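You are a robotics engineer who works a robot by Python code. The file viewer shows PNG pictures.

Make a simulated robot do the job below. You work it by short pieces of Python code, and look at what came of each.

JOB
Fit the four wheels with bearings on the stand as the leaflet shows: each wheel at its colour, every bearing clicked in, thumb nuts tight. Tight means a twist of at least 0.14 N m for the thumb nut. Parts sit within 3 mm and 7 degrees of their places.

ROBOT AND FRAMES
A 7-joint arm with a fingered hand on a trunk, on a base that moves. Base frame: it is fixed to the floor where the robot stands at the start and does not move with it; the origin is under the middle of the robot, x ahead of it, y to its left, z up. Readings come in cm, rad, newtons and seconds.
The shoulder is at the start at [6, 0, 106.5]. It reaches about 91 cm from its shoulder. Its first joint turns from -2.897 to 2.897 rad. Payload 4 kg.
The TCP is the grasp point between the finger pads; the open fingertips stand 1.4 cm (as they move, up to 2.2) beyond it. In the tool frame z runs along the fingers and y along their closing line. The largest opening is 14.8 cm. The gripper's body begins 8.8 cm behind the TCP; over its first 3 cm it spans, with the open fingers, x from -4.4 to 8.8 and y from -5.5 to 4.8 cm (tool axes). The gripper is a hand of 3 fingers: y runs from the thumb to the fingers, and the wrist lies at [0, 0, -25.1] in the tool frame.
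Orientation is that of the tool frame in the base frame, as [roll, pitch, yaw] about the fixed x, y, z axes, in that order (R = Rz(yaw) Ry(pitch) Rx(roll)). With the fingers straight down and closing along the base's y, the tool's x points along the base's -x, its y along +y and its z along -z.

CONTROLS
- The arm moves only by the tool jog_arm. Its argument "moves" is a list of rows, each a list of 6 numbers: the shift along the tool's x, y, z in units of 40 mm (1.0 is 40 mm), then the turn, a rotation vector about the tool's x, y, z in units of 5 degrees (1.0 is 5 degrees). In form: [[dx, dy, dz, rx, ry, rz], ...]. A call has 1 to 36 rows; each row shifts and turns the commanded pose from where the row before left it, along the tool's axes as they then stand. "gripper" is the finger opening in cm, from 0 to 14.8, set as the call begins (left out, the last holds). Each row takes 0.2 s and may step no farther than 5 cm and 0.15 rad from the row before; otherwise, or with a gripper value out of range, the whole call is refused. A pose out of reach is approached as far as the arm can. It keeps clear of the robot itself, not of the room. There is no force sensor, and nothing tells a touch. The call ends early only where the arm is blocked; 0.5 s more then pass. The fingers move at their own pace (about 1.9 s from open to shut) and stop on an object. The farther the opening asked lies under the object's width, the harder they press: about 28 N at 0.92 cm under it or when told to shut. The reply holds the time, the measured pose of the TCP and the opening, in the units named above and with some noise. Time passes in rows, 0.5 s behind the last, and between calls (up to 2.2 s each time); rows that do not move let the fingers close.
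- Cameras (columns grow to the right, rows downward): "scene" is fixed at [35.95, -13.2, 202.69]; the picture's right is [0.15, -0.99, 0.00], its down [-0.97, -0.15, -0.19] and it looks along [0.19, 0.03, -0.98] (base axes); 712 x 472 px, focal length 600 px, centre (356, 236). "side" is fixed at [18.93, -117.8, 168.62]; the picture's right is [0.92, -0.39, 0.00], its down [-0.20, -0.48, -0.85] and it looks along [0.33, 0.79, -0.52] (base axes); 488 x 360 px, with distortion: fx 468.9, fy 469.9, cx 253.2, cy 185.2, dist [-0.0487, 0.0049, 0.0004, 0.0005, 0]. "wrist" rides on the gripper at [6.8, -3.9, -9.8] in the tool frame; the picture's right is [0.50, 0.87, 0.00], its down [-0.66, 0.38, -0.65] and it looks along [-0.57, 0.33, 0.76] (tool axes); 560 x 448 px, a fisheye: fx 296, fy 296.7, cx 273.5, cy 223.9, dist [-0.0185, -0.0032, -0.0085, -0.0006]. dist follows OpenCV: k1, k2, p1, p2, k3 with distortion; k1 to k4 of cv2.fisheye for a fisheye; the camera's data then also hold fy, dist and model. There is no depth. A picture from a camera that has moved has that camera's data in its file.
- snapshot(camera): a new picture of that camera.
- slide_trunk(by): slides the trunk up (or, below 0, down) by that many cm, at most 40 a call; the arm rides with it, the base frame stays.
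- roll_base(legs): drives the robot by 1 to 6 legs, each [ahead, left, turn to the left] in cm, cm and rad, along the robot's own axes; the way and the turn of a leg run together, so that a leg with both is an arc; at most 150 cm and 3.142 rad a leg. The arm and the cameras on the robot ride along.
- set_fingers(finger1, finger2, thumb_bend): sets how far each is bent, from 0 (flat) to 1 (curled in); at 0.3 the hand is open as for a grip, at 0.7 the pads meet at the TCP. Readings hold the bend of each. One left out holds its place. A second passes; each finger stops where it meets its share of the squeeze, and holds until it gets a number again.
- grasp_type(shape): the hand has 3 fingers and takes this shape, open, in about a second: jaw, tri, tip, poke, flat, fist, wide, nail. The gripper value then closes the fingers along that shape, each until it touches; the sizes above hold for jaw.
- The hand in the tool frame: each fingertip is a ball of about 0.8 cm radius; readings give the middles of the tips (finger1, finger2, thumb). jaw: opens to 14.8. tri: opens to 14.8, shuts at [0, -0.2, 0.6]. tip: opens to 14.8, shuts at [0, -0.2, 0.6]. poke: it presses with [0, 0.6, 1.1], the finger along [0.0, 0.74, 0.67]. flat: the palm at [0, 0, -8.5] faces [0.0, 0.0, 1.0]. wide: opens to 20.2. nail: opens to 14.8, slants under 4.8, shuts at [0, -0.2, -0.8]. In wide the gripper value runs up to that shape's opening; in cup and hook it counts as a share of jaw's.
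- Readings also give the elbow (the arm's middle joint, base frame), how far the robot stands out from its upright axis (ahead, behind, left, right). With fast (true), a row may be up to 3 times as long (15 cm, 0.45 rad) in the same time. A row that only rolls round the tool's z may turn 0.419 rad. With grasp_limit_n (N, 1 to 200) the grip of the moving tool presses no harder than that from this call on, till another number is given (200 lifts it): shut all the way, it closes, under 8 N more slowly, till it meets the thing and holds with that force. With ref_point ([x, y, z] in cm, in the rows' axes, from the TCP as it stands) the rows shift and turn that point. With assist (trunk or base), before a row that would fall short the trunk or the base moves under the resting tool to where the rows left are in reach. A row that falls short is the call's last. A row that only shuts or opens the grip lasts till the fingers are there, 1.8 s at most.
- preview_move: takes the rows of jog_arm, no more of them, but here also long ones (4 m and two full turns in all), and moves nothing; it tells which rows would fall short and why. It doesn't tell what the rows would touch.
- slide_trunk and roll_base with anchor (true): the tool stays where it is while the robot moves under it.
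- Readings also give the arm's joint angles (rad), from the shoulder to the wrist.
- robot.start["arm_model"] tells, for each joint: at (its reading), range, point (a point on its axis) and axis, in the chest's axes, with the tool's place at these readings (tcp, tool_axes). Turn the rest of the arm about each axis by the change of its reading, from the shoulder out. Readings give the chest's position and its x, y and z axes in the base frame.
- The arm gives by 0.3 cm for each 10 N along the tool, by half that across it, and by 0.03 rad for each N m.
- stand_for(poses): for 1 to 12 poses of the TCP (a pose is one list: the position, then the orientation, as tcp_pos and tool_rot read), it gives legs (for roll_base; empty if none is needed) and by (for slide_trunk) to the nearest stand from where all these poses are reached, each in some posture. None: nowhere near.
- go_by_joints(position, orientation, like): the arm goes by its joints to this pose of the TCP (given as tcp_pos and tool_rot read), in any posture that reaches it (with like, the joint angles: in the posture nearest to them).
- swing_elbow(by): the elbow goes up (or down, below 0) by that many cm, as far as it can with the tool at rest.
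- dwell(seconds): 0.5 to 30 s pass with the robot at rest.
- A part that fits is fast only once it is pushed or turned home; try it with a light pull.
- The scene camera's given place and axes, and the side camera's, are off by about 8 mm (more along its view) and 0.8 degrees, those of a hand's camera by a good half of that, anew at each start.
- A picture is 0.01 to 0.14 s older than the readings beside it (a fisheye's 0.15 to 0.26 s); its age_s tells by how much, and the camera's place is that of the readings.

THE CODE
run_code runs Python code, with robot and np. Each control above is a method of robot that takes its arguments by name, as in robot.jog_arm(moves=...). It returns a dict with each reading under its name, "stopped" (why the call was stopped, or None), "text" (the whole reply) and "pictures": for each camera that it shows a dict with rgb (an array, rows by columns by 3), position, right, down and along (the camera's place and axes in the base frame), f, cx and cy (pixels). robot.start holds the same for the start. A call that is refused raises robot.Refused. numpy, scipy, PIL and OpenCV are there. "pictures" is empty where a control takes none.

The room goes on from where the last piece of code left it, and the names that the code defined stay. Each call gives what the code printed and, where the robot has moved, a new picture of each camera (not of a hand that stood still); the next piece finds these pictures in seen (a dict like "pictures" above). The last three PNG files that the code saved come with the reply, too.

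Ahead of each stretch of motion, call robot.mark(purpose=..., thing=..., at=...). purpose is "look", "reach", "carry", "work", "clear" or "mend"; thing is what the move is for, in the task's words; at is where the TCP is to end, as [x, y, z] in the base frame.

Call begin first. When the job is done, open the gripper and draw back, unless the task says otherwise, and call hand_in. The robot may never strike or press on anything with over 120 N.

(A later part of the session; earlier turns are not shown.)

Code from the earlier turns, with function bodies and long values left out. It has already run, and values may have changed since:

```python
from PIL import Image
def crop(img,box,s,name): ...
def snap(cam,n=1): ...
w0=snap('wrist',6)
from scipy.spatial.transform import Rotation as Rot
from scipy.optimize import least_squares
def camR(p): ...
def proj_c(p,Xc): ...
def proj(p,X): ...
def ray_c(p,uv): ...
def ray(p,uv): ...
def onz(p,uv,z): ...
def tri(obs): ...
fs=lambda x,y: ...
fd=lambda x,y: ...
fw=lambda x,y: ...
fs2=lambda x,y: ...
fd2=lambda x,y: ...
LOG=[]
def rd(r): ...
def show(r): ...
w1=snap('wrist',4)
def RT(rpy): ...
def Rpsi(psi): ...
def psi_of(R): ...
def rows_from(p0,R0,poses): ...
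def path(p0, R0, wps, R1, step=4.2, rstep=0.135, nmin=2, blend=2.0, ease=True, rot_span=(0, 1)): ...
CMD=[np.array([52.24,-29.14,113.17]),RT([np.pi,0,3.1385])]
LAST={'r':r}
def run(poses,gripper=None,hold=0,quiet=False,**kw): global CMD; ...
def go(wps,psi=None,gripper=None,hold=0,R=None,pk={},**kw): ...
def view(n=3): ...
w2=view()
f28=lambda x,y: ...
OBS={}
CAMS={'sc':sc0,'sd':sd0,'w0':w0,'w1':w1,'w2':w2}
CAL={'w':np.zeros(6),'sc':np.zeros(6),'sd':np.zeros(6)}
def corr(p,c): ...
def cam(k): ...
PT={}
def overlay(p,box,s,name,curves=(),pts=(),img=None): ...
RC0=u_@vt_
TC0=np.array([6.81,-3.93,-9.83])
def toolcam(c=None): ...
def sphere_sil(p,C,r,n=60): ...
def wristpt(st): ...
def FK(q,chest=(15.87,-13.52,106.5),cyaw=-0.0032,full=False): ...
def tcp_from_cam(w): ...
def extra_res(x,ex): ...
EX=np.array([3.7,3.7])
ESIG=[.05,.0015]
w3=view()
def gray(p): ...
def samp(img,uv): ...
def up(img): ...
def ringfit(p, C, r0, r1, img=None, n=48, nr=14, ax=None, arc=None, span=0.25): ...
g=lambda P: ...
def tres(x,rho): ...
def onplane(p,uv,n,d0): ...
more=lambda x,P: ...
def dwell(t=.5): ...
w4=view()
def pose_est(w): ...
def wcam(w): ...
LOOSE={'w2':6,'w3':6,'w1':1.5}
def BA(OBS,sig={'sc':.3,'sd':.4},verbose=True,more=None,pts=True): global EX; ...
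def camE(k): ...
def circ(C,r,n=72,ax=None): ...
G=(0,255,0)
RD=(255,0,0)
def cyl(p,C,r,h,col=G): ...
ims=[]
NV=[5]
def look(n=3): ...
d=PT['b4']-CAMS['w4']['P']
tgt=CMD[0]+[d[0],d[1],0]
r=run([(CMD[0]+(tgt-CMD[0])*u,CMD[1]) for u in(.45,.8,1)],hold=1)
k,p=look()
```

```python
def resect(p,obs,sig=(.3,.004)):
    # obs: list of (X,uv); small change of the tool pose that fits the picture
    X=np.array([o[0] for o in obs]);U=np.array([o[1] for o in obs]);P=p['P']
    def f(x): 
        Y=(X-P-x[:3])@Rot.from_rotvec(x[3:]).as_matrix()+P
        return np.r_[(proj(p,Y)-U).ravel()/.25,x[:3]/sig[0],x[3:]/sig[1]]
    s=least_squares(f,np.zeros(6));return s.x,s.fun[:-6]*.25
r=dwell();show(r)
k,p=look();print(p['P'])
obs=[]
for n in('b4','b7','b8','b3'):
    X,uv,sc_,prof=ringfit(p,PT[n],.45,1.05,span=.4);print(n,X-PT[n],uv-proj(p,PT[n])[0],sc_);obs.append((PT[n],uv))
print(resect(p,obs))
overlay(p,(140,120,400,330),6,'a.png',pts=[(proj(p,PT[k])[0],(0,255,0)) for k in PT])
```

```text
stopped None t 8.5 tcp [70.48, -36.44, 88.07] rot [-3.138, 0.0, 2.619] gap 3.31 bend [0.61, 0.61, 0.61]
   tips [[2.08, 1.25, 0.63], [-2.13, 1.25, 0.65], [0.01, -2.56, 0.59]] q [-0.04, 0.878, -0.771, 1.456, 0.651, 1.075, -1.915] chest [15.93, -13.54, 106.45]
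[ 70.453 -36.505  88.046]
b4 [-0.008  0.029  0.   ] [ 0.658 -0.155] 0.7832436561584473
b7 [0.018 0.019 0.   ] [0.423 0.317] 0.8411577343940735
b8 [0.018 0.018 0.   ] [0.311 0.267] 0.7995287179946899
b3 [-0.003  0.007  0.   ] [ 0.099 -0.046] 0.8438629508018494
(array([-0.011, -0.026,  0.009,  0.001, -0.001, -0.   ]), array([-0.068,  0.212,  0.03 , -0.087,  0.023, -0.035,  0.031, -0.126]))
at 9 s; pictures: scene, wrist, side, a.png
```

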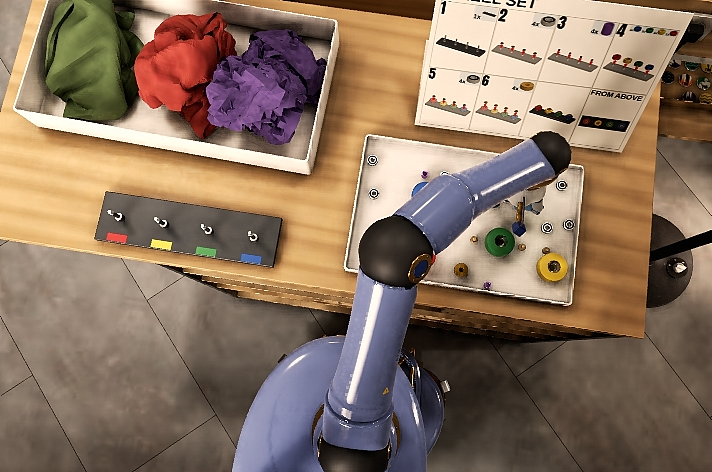

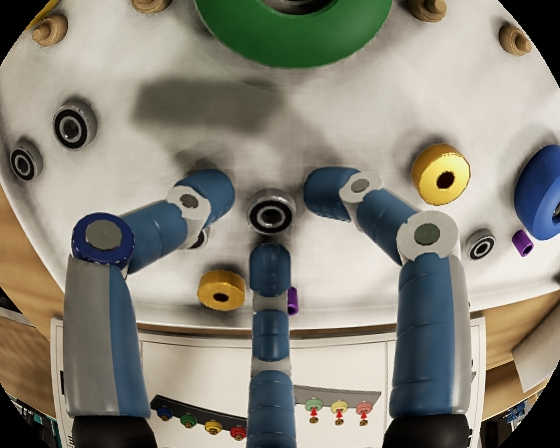

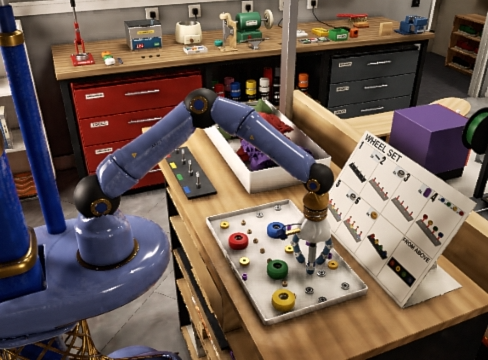

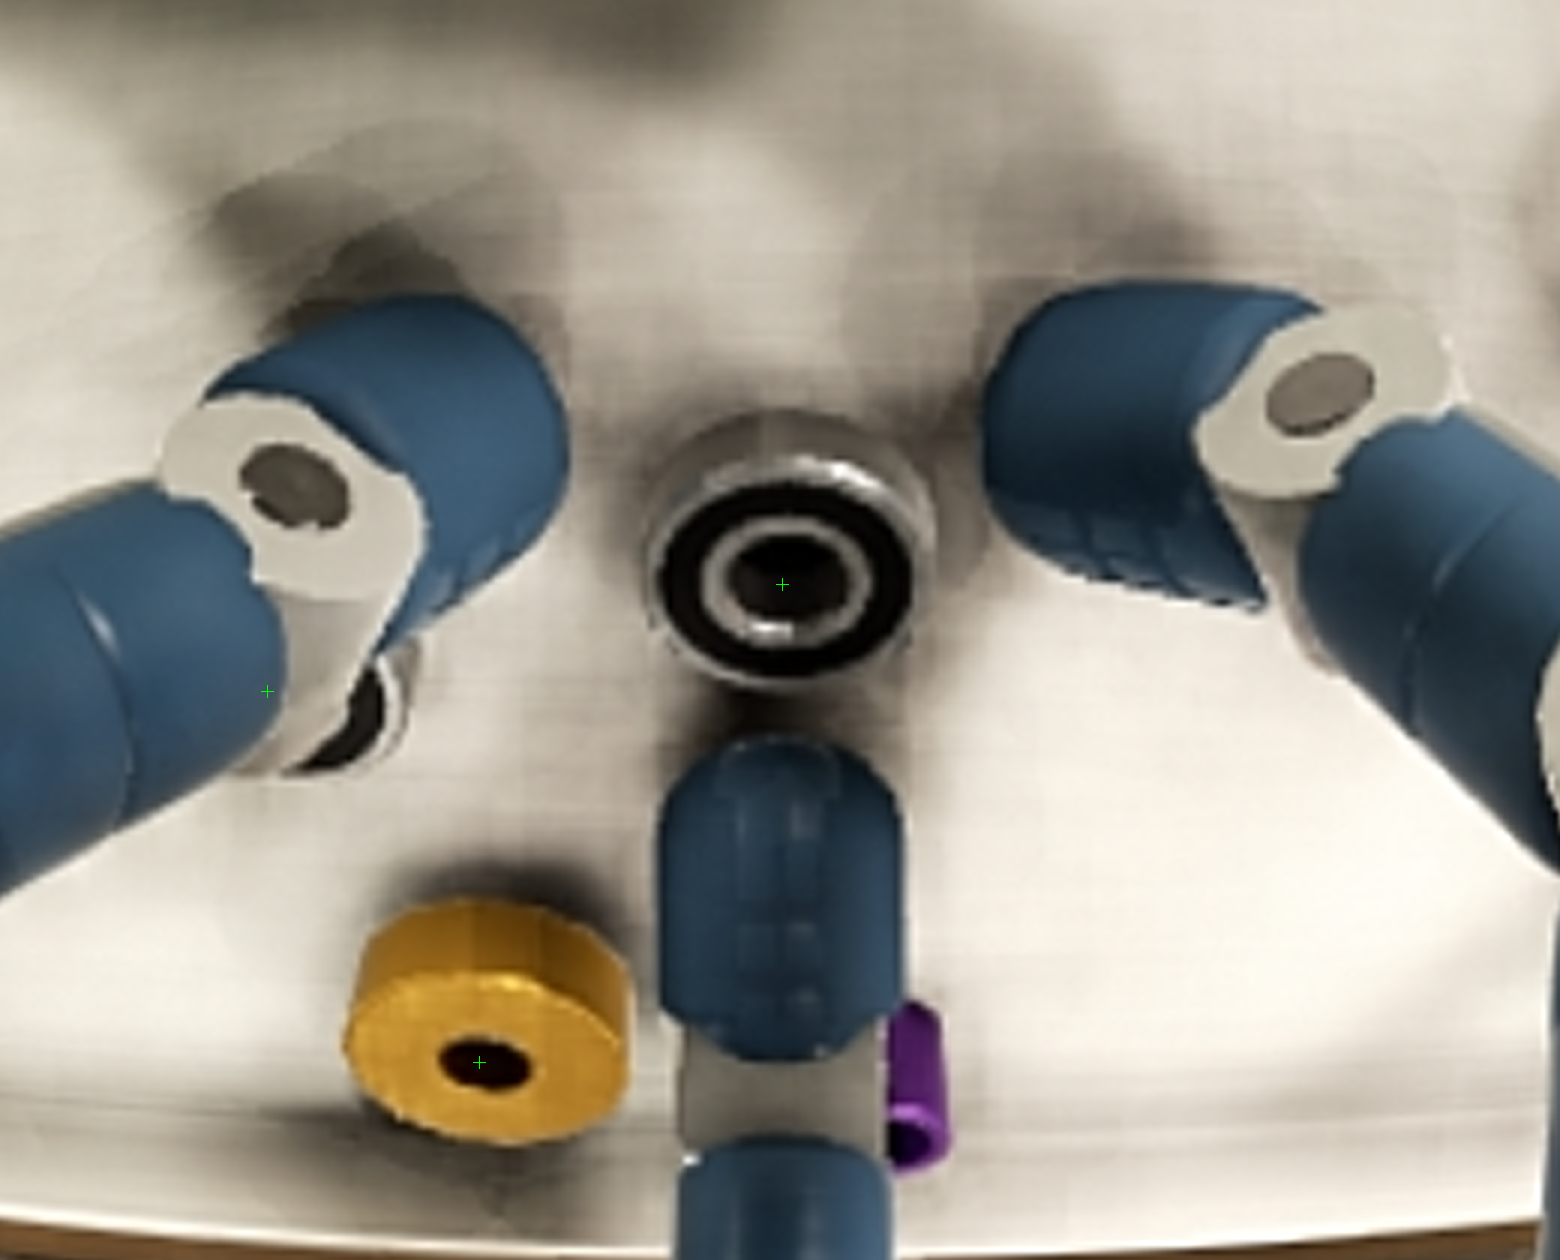

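```python
KB=k
r=run([],gripper=0,hold=1,grasp_limit_n=10);show(r)
r=dwell();show(r)
k,p=look();print(p['P'])
obs=[]
for n in('b4','b7','b8','b3'):
    X,uv,sc_,prof=ringfit(p,PT[n],.45,1.05,span=.3);print(n,X-PT[n],uv-proj(p,PT[n])[0],sc_);obs.append((PT[n],uv))
overlay(p,(190,150,350,290),9,'a.png',pts=[(proj(p,PT[k])[0],(0,255,0)) for k in PT])
```

```text
t 9.8 stop None tcp [70.47, -36.44, 88.11] err [-0.069 -0.049  0.16 ] rerr [-0.003  0.002  0.001] gap 1.54 psi 180 q7 -1.913
stopped None t 9.8 tcp [70.47, -36.44, 88.11] rot [-3.138, 0.0, 2.619] gap 1.54 bend [0.65, 0.66, 0.66]
   tips [[1.46, 0.78, 0.63], [-1.4, 0.82, 0.64], [-0.03, -1.4, 0.61]] q [-0.042, 0.876, -0.771, 1.456, 0.651, 1.075, -1.913] chest [15.92, -13.54, 106.45]
stopped None t 10.3 tcp [70.48, -36.44, 88.12] rot [-3.138, 0.002, 2.619] gap 1.52 bend [0.66, 0.66, 0.66]
   tips [[1.46, 0.78, 0.63], [-1.4, 0.82, 0.64], [-0.03, -1.4, 0.61]] q [-0.042, 0.876, -0.771, 1.457, 0.651, 1.075, -1.913] chest [15.92, -13.54, 106.45]
[ 70.458 -36.483  88.1  ]
b4 [-0.074  0.063  0.   ] [ 1.432 -1.333] 0.33452773094177246
b7 [0.027 0.042 0.   ] [0.86  0.424] 0.8310664892196655
b8 [0.03  0.046 0.   ] [0.684 0.388] 0.758163571357727
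b3 [0.023 0.044 0.   ] [0.334 0.243] 0.8469570279121399
at 10 s; pictures: scene, wrist, side, a.png
```

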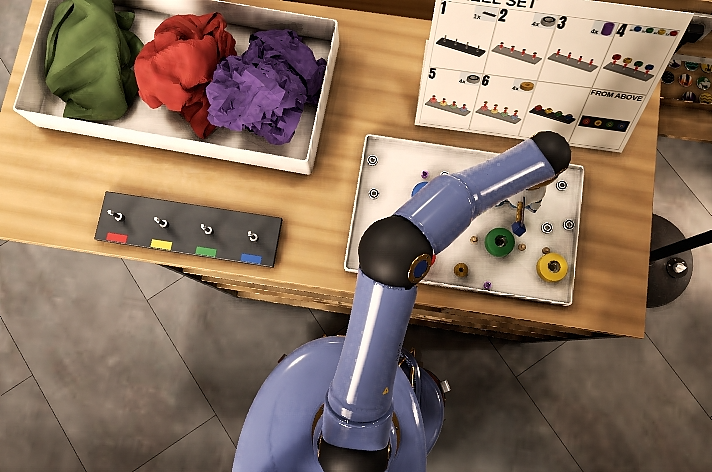

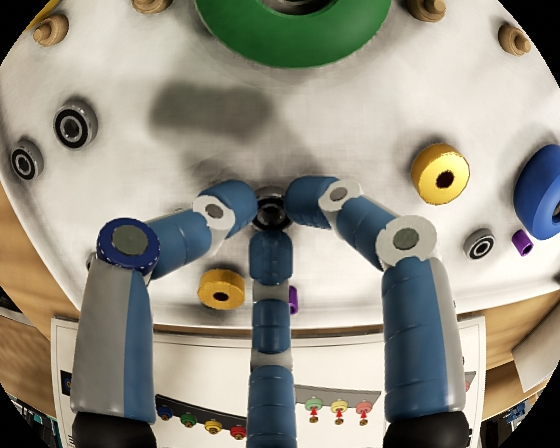

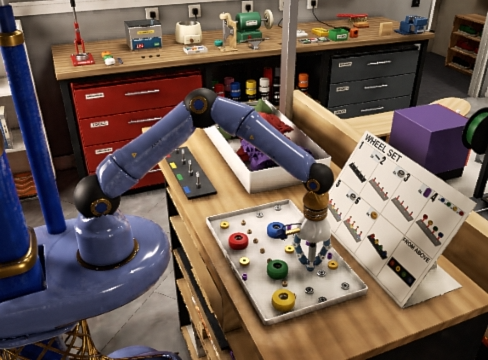

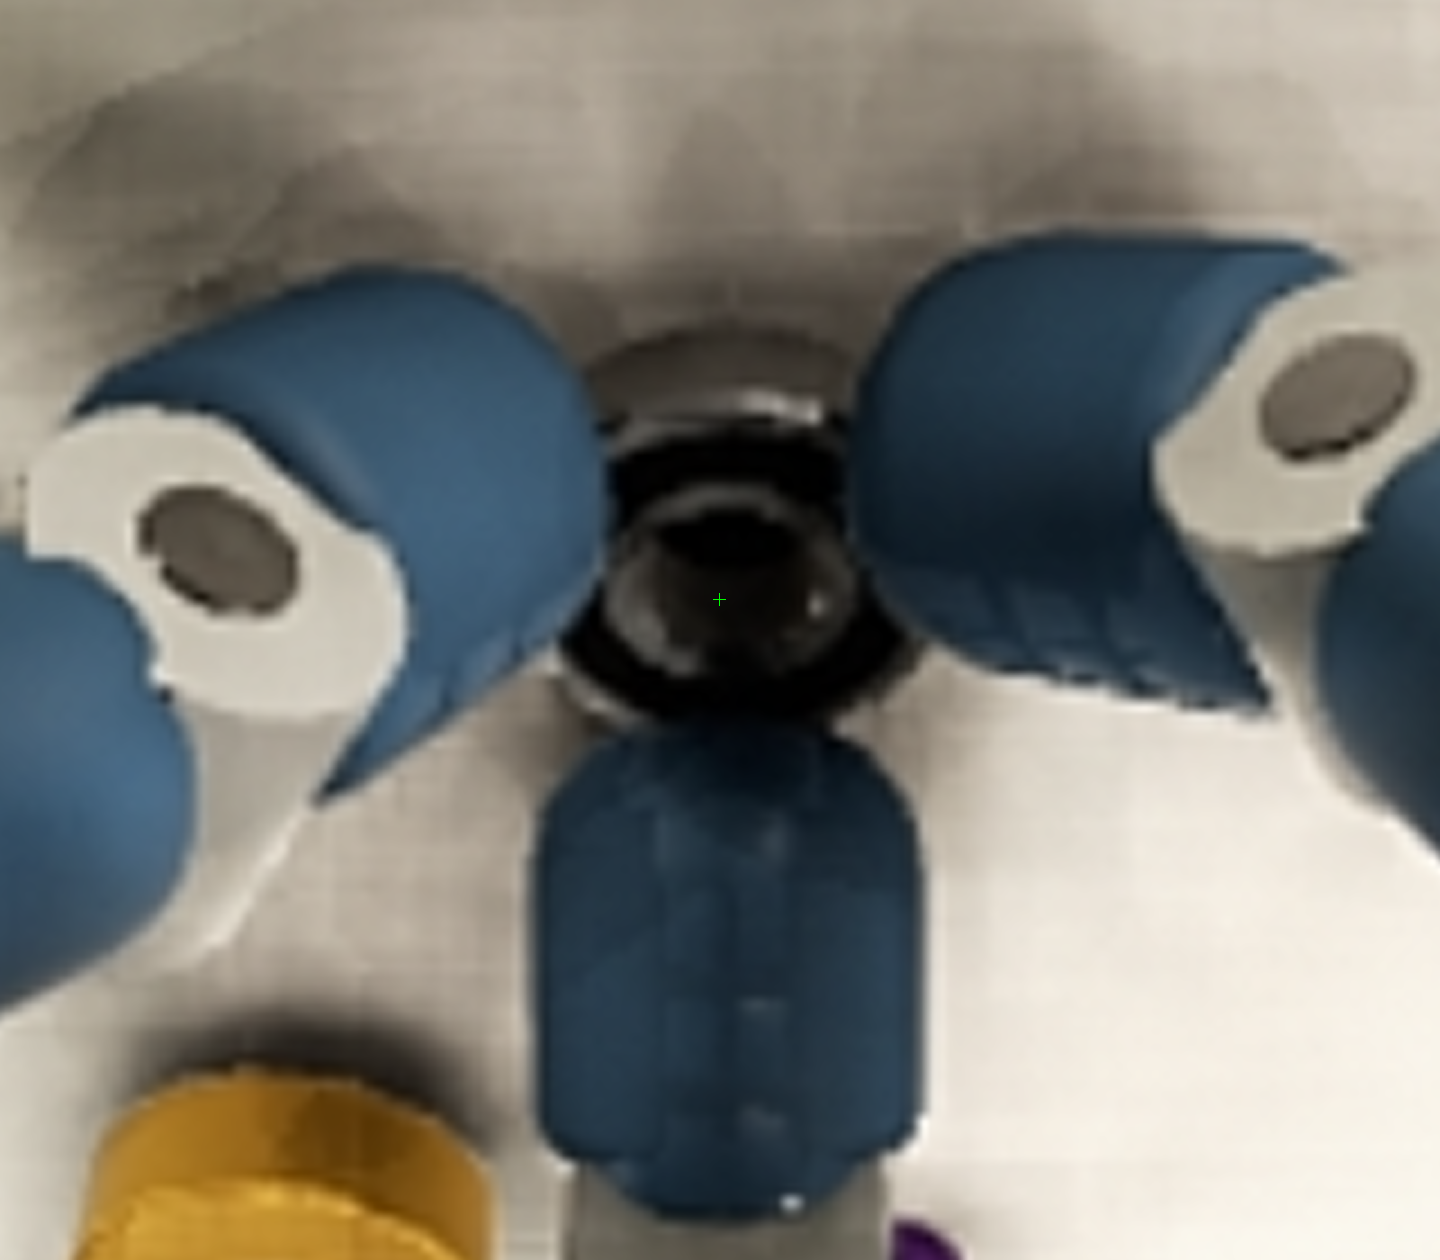

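```python
sd=snap('side',10);q=corr(sd,CAL['sd'])
P,R=p['P'],p['R']
tipsW=[P+R@np.array(t) for t in r['fingertips']]
cur=[(sphere_sil(q,t,.8),(255,0,0)) for t in tipsW]+cyl(q,PT['b4'],1.1,.7)+cyl(q,PT['b5'],1.1,.7)+cyl(q,PT['b7'],1.1,.7)
a=overlay(sd,(285,225,340,295),14,None);b=overlay(sd,(285,225,340,295),14,None,curves=cur)
Image.fromarray(np.hstack([a,b])).save('a.png')
tc=toolcam()
gam=lambda im,g=.55:np.clip((im/255.)**g*255,0,255).astype(np.uint8)
overlay(p,(190,150,350,290),9,'b.png',img=gam(p['rgbf']),curves=[(sphere_sil(tc,t,.8),(255,0,0)) for t in r['fingertips']]+cyl(p,PT['b4']+[-.04,.06,0],1.1,.7))
overlay(CAMS[KB],(190,150,350,290),9,'c.png',img=gam(CAMS[KB]['rgbf']))
```

```text
at 10 s; pictures: a.png, b.png, c.png
```

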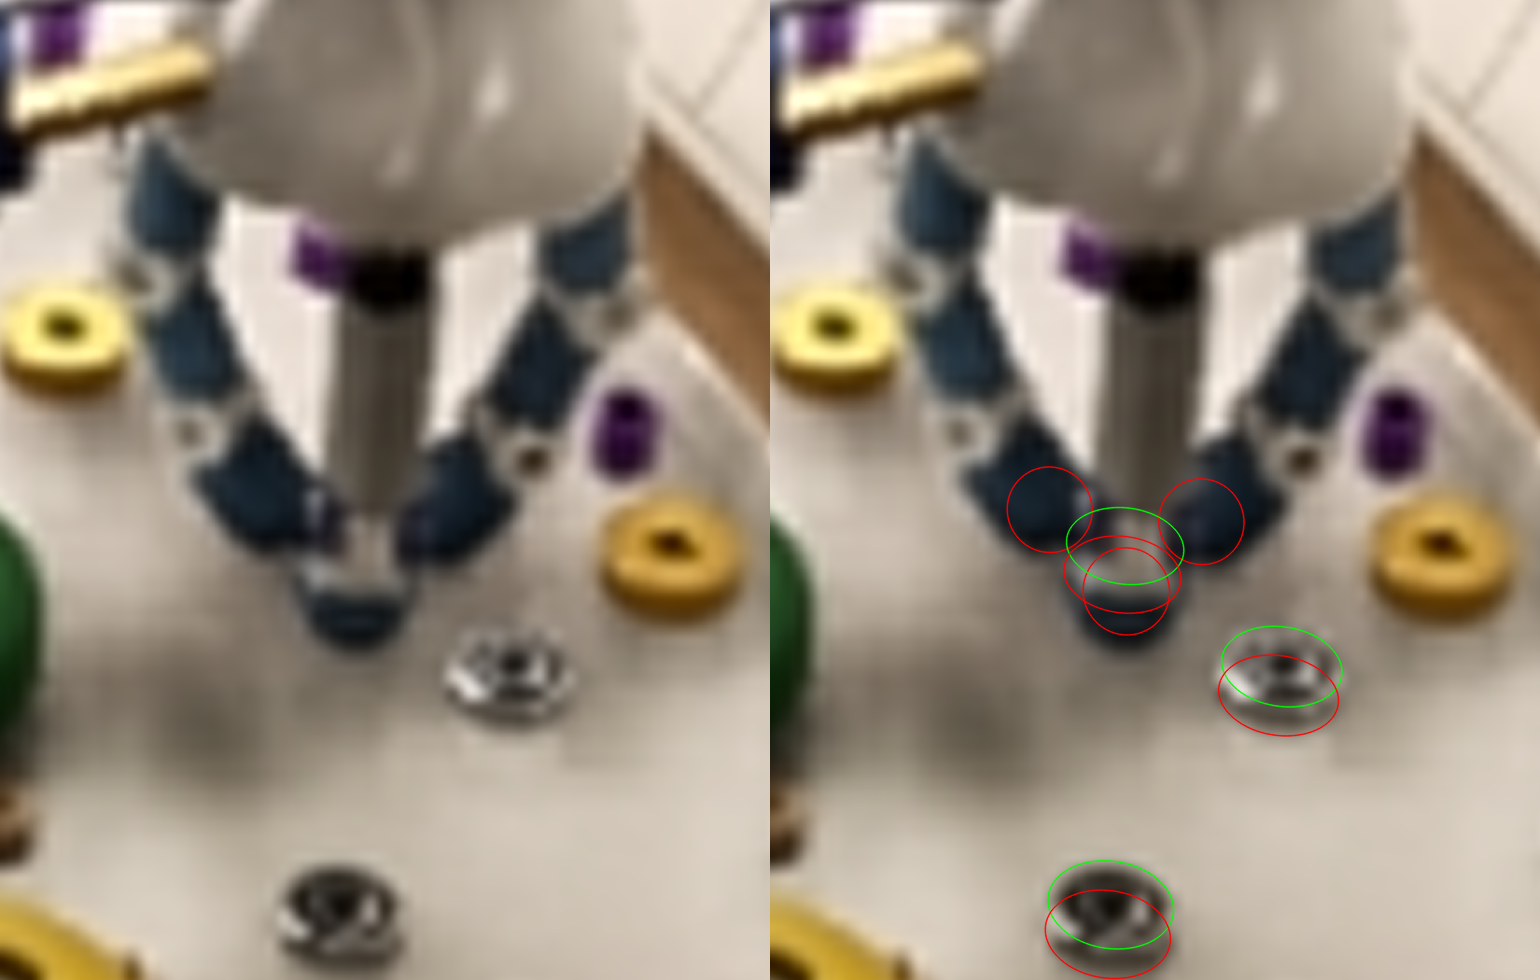

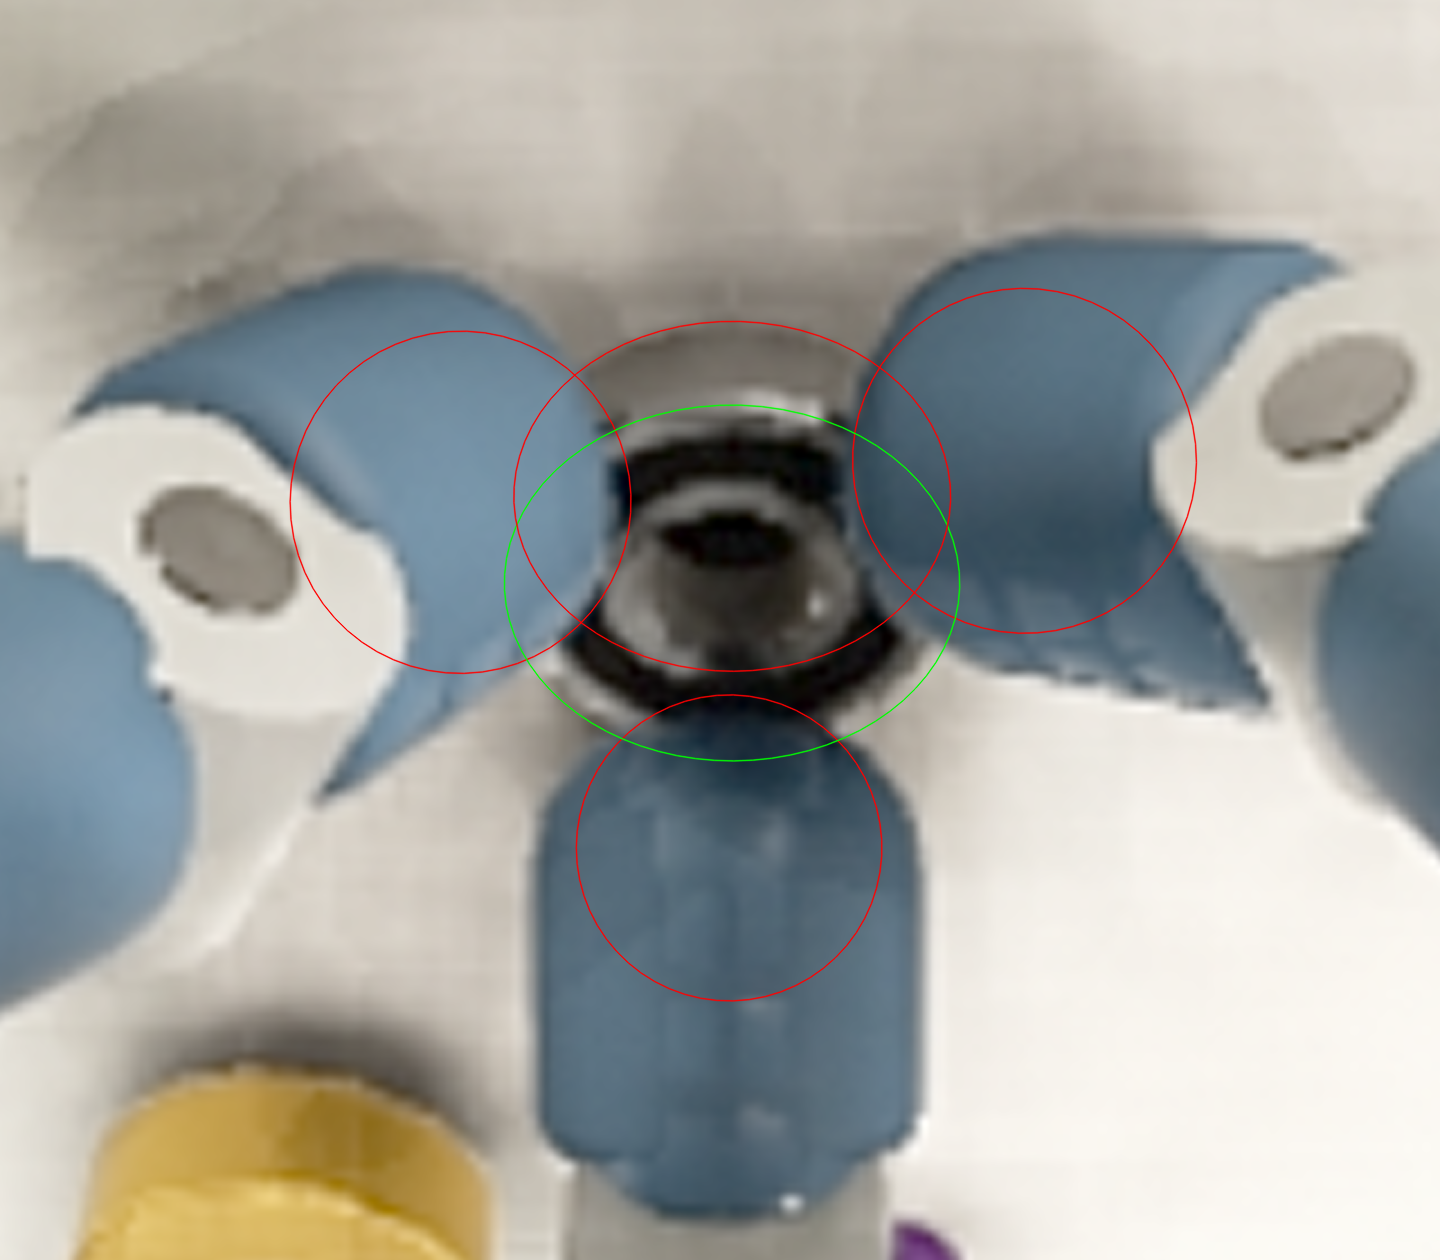

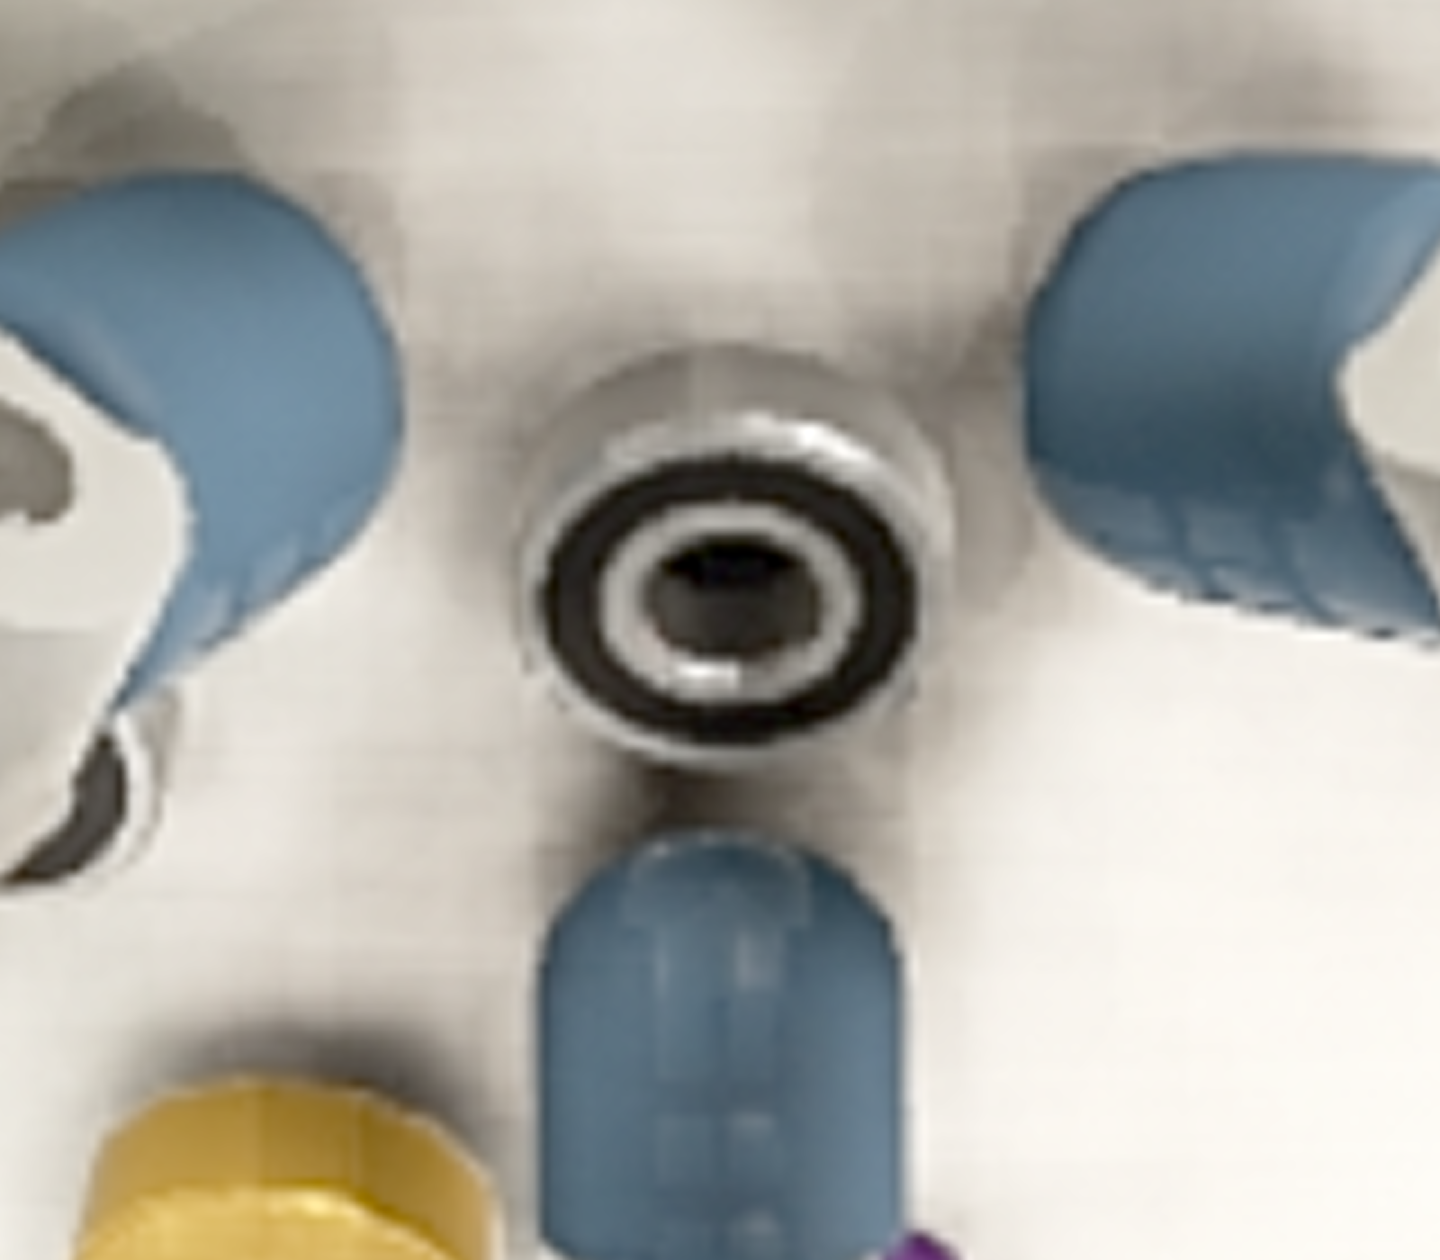

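```python
robot.mark(purpose='carry',thing='first lower bearing',at=[70.5,-36.4,92])
c0=CMD[0].copy()
r=run([(c0+[0,0,z],CMD[1]) for z in(.5,1.3,2.5,4.0)]);show(r)
r=dwell();
k,p=look();print(p['P'])
overlay(p,(190,130,350,290),9,'a.png',img=gam(p['rgbf'],.7))
```

```text
t 11.6 stop None tcp [70.66, -36.37, 91.77] err [ 0.121  0.021 -0.18 ] rerr [-0.003  0.002  0.001] gap 0.3 psi 180 q7 -1.892
stopped None t 11.6 tcp [70.66, -36.37, 91.77] rot [-3.138, 0.0, 2.619] gap 0.3 bend [0.69, 0.7, 0.7]
   tips [[0.8, 0.53, 0.45], [-0.66, 0.31, 0.62], [0.0, -0.91, 0.56]] q [-0.061, 0.831, -0.813, 1.428, 0.623, 1.15, -1.892] chest [15.99, -13.55, 106.5]
[ 70.578 -36.412  91.787]
at 12 s; pictures: scene, wrist, side, a.png
```

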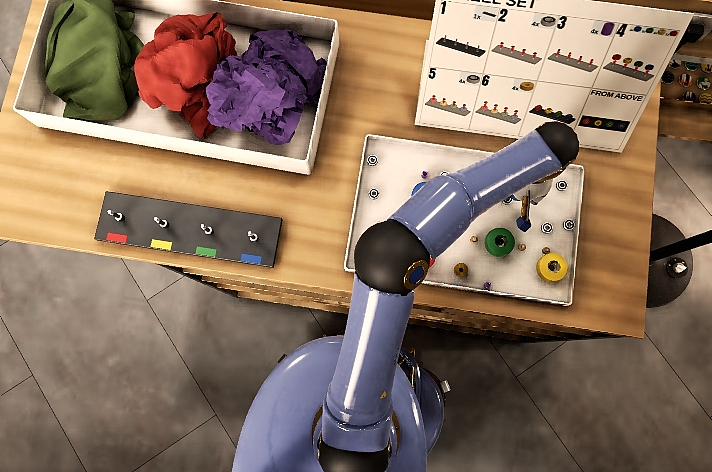

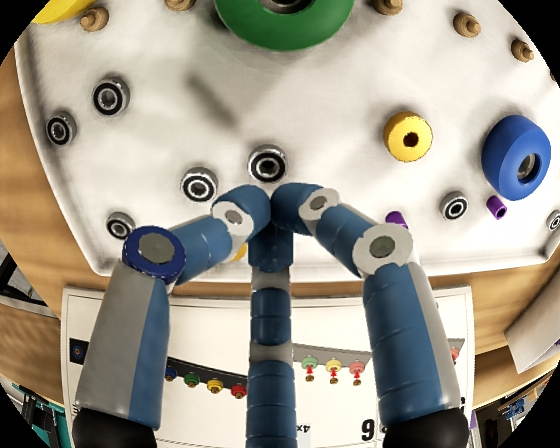

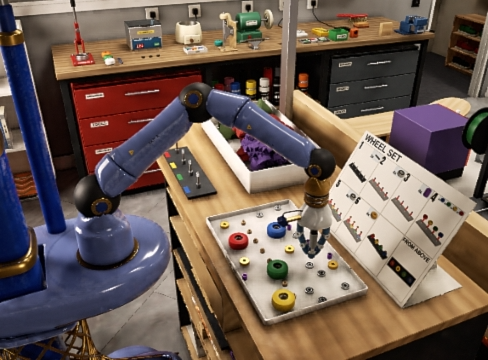

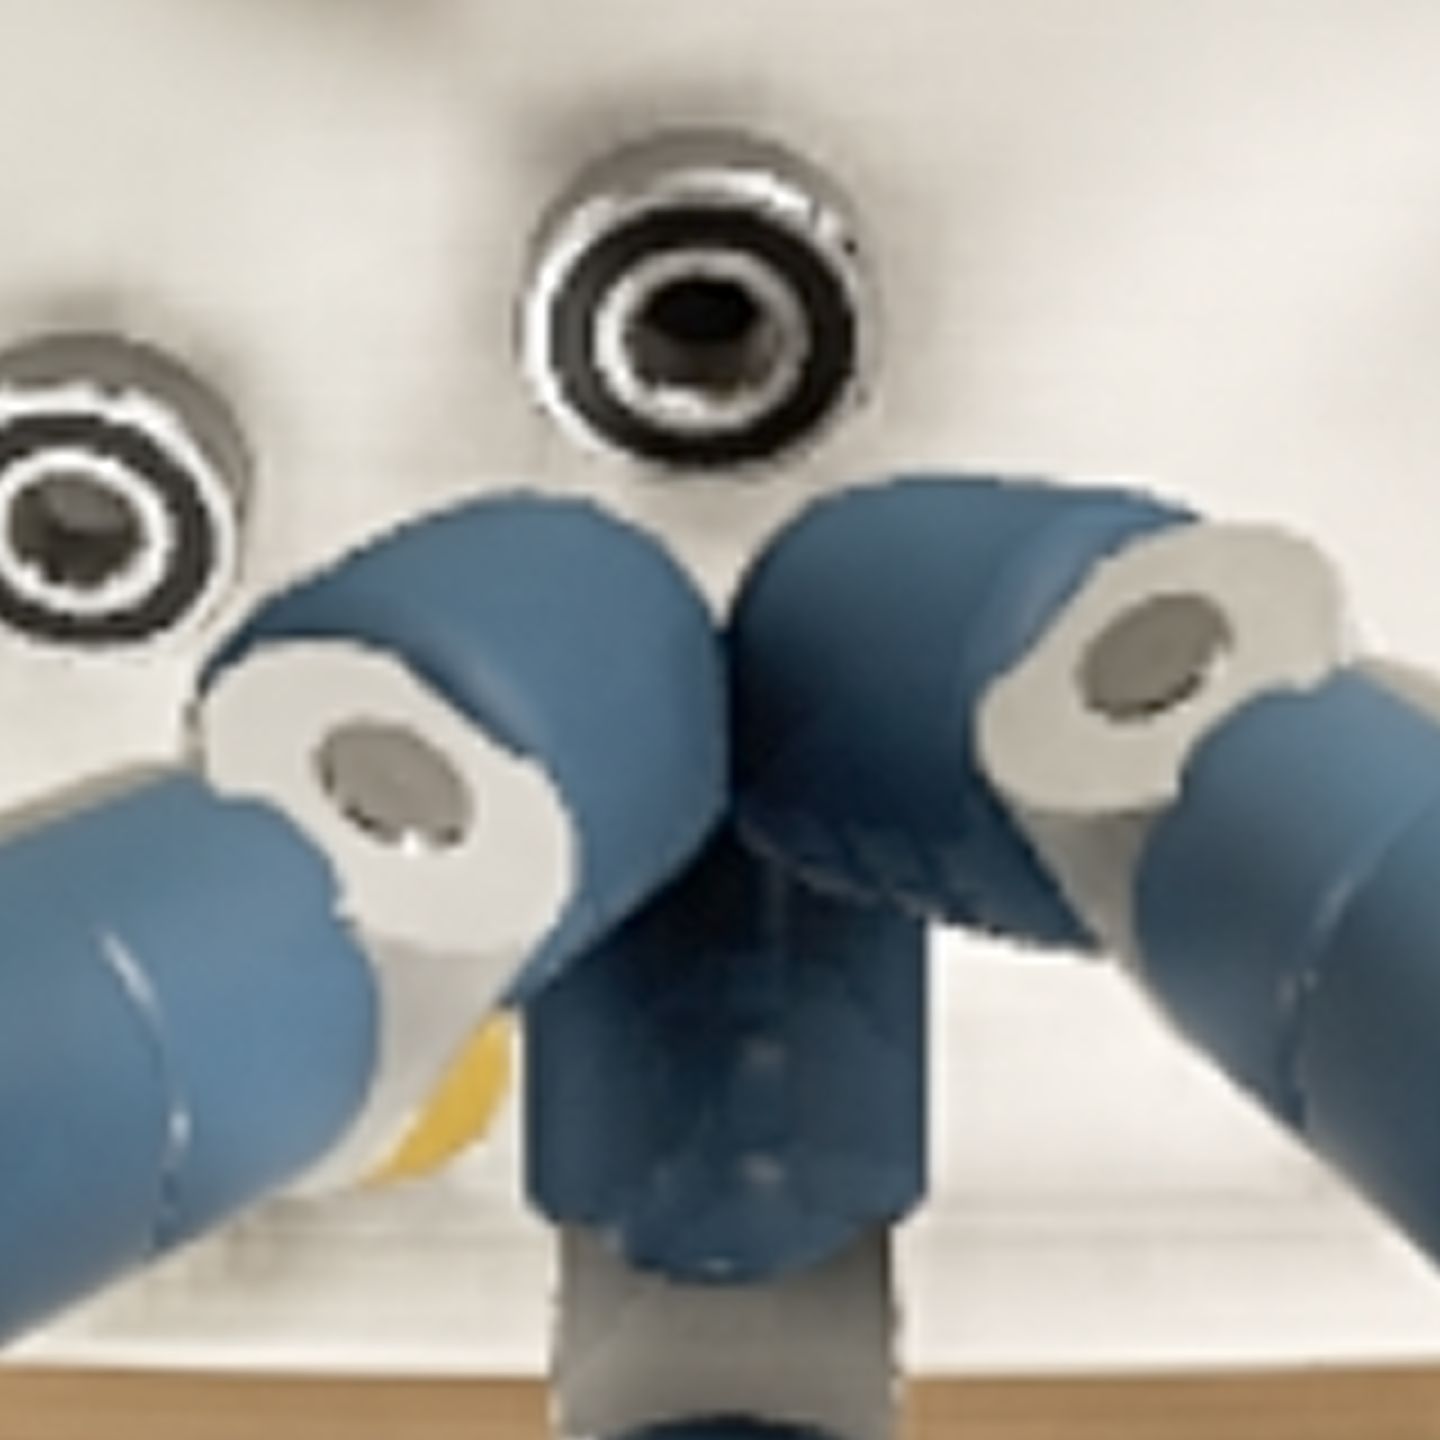

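```python
obs=[]
for n in('b5','b7','b8','b3'):
    X,uv,sc_,prof=ringfit(p,PT[n],.45,1.05,span=.3);print(n,X-PT[n],sc_);obs.append((PT[n],uv))
X,uv,sc_,prof=ringfit(p,PT['b4'],.45,1.05,span=.3);print('b4',X-PT['b4'],sc_)
print(resect(p,obs))
robot.mark(purpose='mend',thing='first lower bearing',at=[70.45,-36.5,87.8])
c0=CMD[0].copy()
r=run([(np.r_[c0[:2],z],CMD[1]) for z in(91.6,90.8,89.6,88.5,87.9,87.55)],gripper=3.3)
r=dwell();show(r)
k,p=look();print(p['P'])
obs=[]
for n in('b4','b7','b8','b3'):
    X,uv,sc_,prof=ringfit(p,PT[n],.45,1.05,span=.3);print(n,X-PT[n],sc_);obs.append((PT[n],uv))
print(resect(p,obs[1:]))
overlay(p,(190,150,350,290),9,'a.png',img=gam(p['rgbf'],.7))
```

```text
b5 [0.034 0.042 0.   ] 0.8798736333847046
b7 [0.059 0.042 0.   ] 0.8415513038635254
b8 [0.051 0.06  0.   ] 0.7794280052185059
b3 [ 0.04  -0.064  0.   ] 0.8647303581237793
b4 [-0.208 -0.057  0.   ] 0.8064278364181519
(array([-0.088, -0.02 ,  0.062,  0.001, -0.001,  0.001]), array([-0.148,  0.045,  0.122, -0.003, -0.007,  0.006,  0.066, -0.039]))
t 13.5 stop None tcp [70.58, -36.41, 88.0] err [ 0.041 -0.019  0.45 ] rerr [-0.002 -0.001  0.001] gap 3.37 psi 180 q7 -1.911
stopped None t 14.0 tcp [70.58, -36.41, 88.0] rot [-3.14, 0.002, 2.619] gap 3.4 bend [0.61, 0.61, 0.61]
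   tips [[2.07, 1.2, 0.61], [-2.07, 1.27, 0.62], [0.03, -2.4, 0.61]] q [-0.038, 0.88, -0.764, 1.454, 0.651, 1.07, -1.911] chest [15.85, -13.56, 106.46]
[ 70.564 -36.344  87.974]
b4 [-0.237  0.044  0.   ] 0.7738131880760193
b7 [0.029 0.107 0.   ] 0.8270887732505798
b8 [0.028 0.11  0.   ] 0.7823861241340637
b3 [0.02  0.081 0.   ] 0.8414345979690552
(array([-0.033, -0.097,  0.011,  0.   ,  0.   ,  0.   ]), array([-0.008,  0.001,  0.006, -0.002, -0.001,  0.   ]))
at 14 s; pictures: scene, wrist, side, a.png
```

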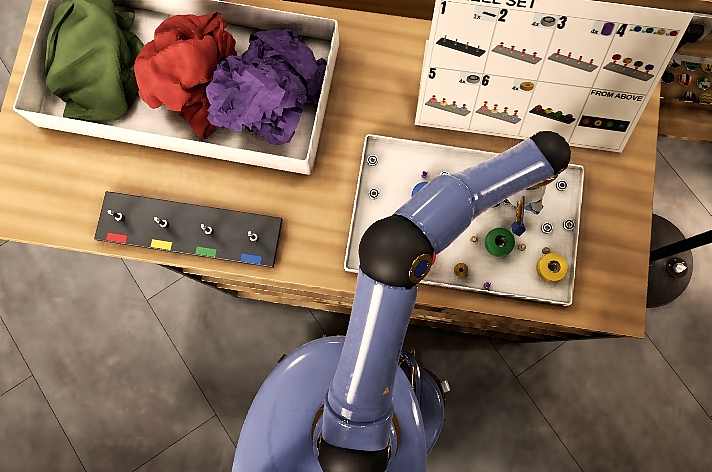

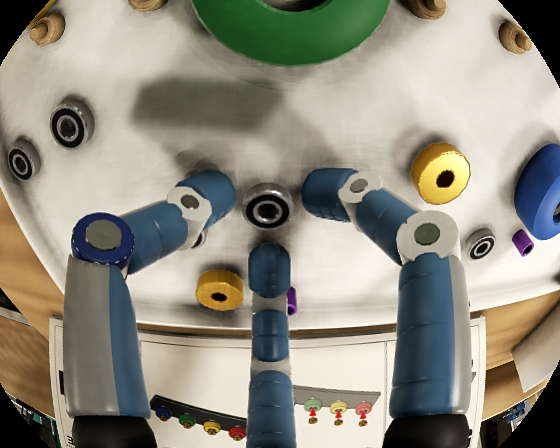

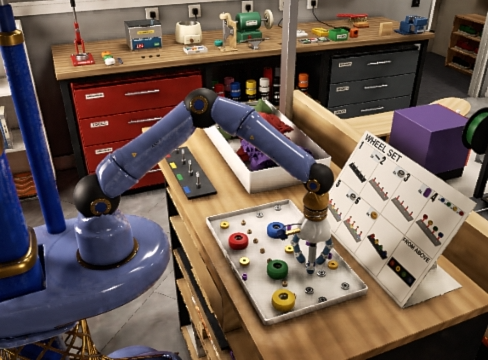

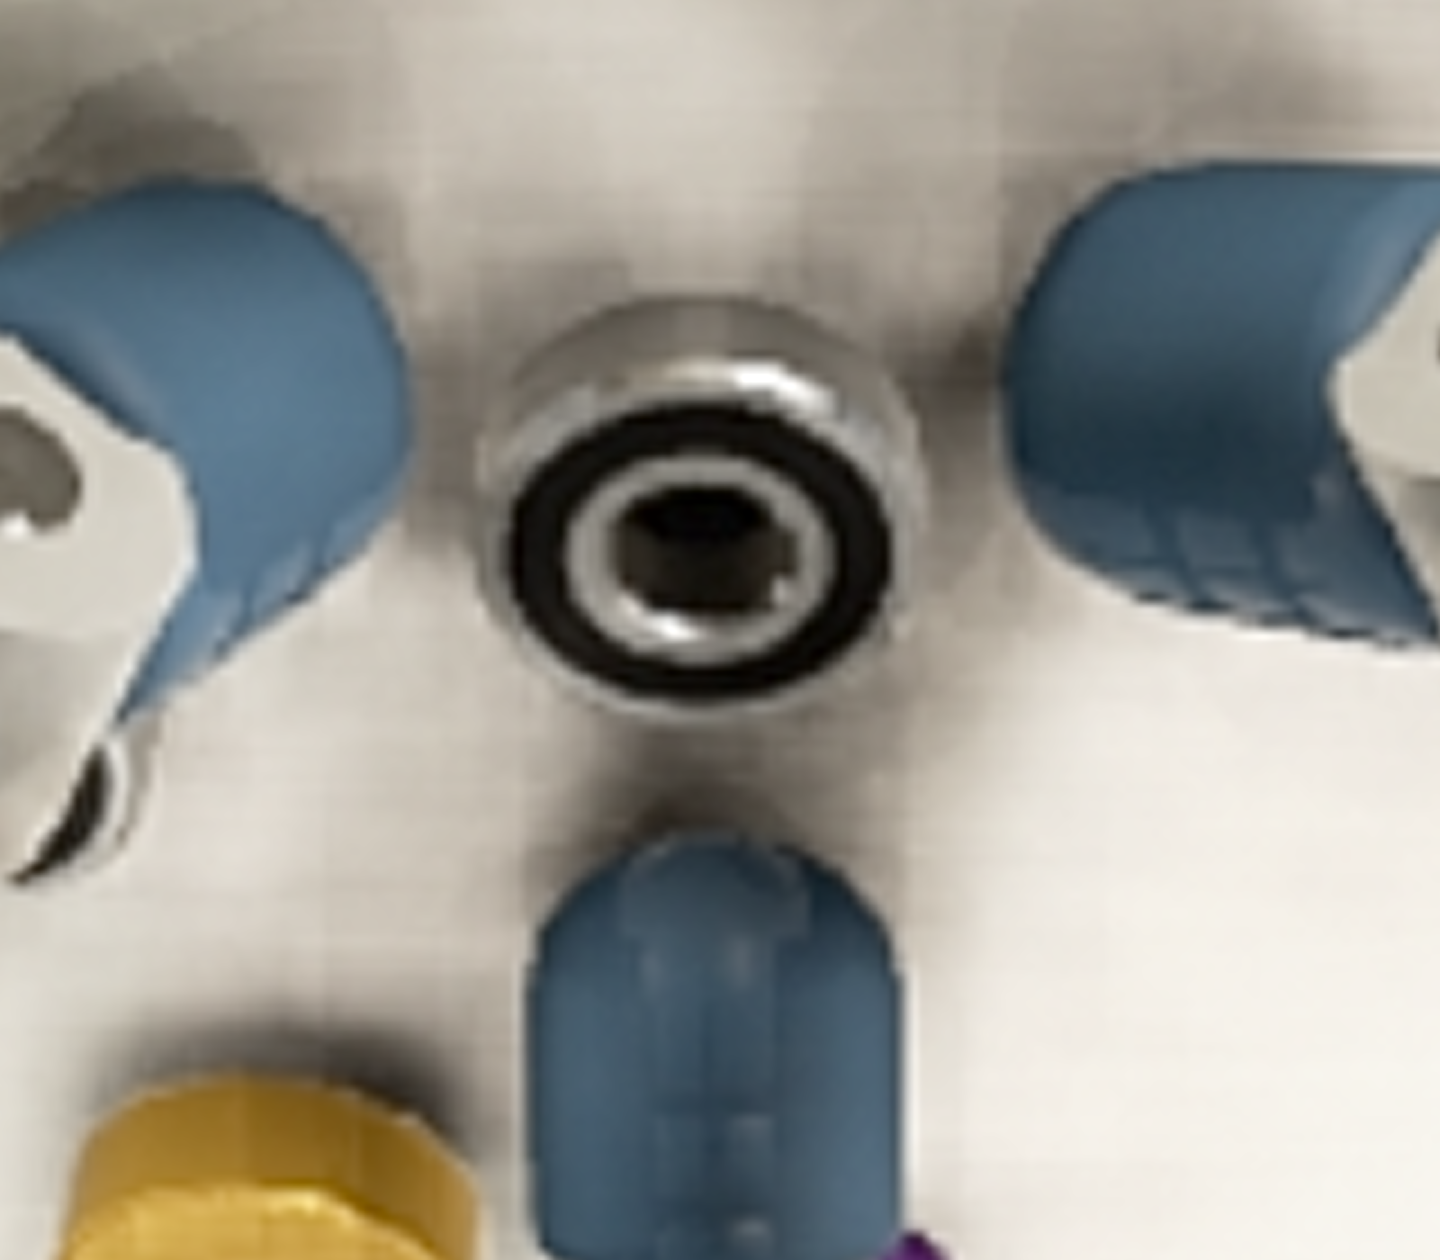

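```python
b4=PT['b4']+[-.265,-.055,0]
robot.mark(purpose='mend',thing='first lower bearing',at=[b4[0],b4[1],92])
r=go([[b4[0]+.05,b4[1]+.05,92]])
r=robot.grasp_type(shape='nail');print(r['text'])
r=run([(CMD[0]-[0,0,z],CMD[1]) for z in (0,0,0,0,.3,.7,1.2,1.7)],gripper=3.4,grasp_limit_n=5);show(r)
r=dwell();show(r)
k,p=look();print(p['P'])
tc=toolcam()
overlay(p,(100,120,440,340),4.5,'a.png',img=gam(p['rgbf'],.7),curves=[(sphere_sil(tc,t,.8),(255,0,0)) for t in r['fingertips']])
sd=snap('side',6);overlay(sd,(280,215,345,295),14,'b.png')
```

```text
t 14.9 stop None tcp [70.16, -36.73, 92.1] err [-0.052 -0.22   0.1  ] rerr [-0.004  0.     0.001] gap 3.28 psi 180 q7 -1.897
clock: 15.8
tcp_pos: [70.16, -36.74, 92.08]
tool_rot: [-3.138, 0.0, 2.619]
finger_gap: 13.82
shape: nail
bend: [0.31, 0.31, 0.33]
fingertips: [[7.04, 4.0, 0.61], [-7.03, 4.04, 0.64], [0.01, -8.07, 0.67]]
joint angles: [-0.058, 0.82, -0.813, 1.431, 0.616, 1.155, -1.897]
elbow: [48.37, -14.82, 127.46]
trunk travel left (down, up): [-50.0, 9.0]
robot x, y, heading: [16.52, -13.92, -0.001]
stands out: [63.4, 33.0, 32.5, 31.9]
chest position: [15.96, -13.57, 106.28]
chest axes: [[1.0, -0.0032, -0.0001], [0.0032, 1.0, 0.0], [0.0001, 0.0, 1.0]]
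t 19.8 stop None tcp [70.14, -36.48, 90.33] err [-0.072  0.03   0.03 ] rerr [-0.003  0.002  0.001] gap 3.43 psi 180 q7 -1.901
stopped None t 19.8 tcp [70.14, -36.48, 90.33] rot [-3.138, 0.0, 2.619] gap 3.43 bend [0.65, 0.66, 0.54]
   tips [[2.17, 1.22, -0.8], [-2.09, 1.19, -0.76], [-0.05, -2.5, -0.8]] q [-0.054, 0.84, -0.794, 1.45, 0.628, 1.117, -1.901] chest [15.96, -13.57, 106.28]
stopped None t 20.3 tcp [70.14, -36.48, 90.36] rot [-3.138, 0.0, 2.619] gap 3.43 bend [0.65, 0.66, 0.54]
   tips [[2.17, 1.22, -0.8], [-2.09, 1.19, -0.76], [-0.05, -2.5, -0.8]] q [-0.054, 0.838, -0.794, 1.452, 0.628, 1.117, -1.902] chest [15.96, -13.57, 106.28]
[ 70.16  -36.432  90.36 ]
at 20 s; pictures: scene, wrist, side, a.png, b.png
```

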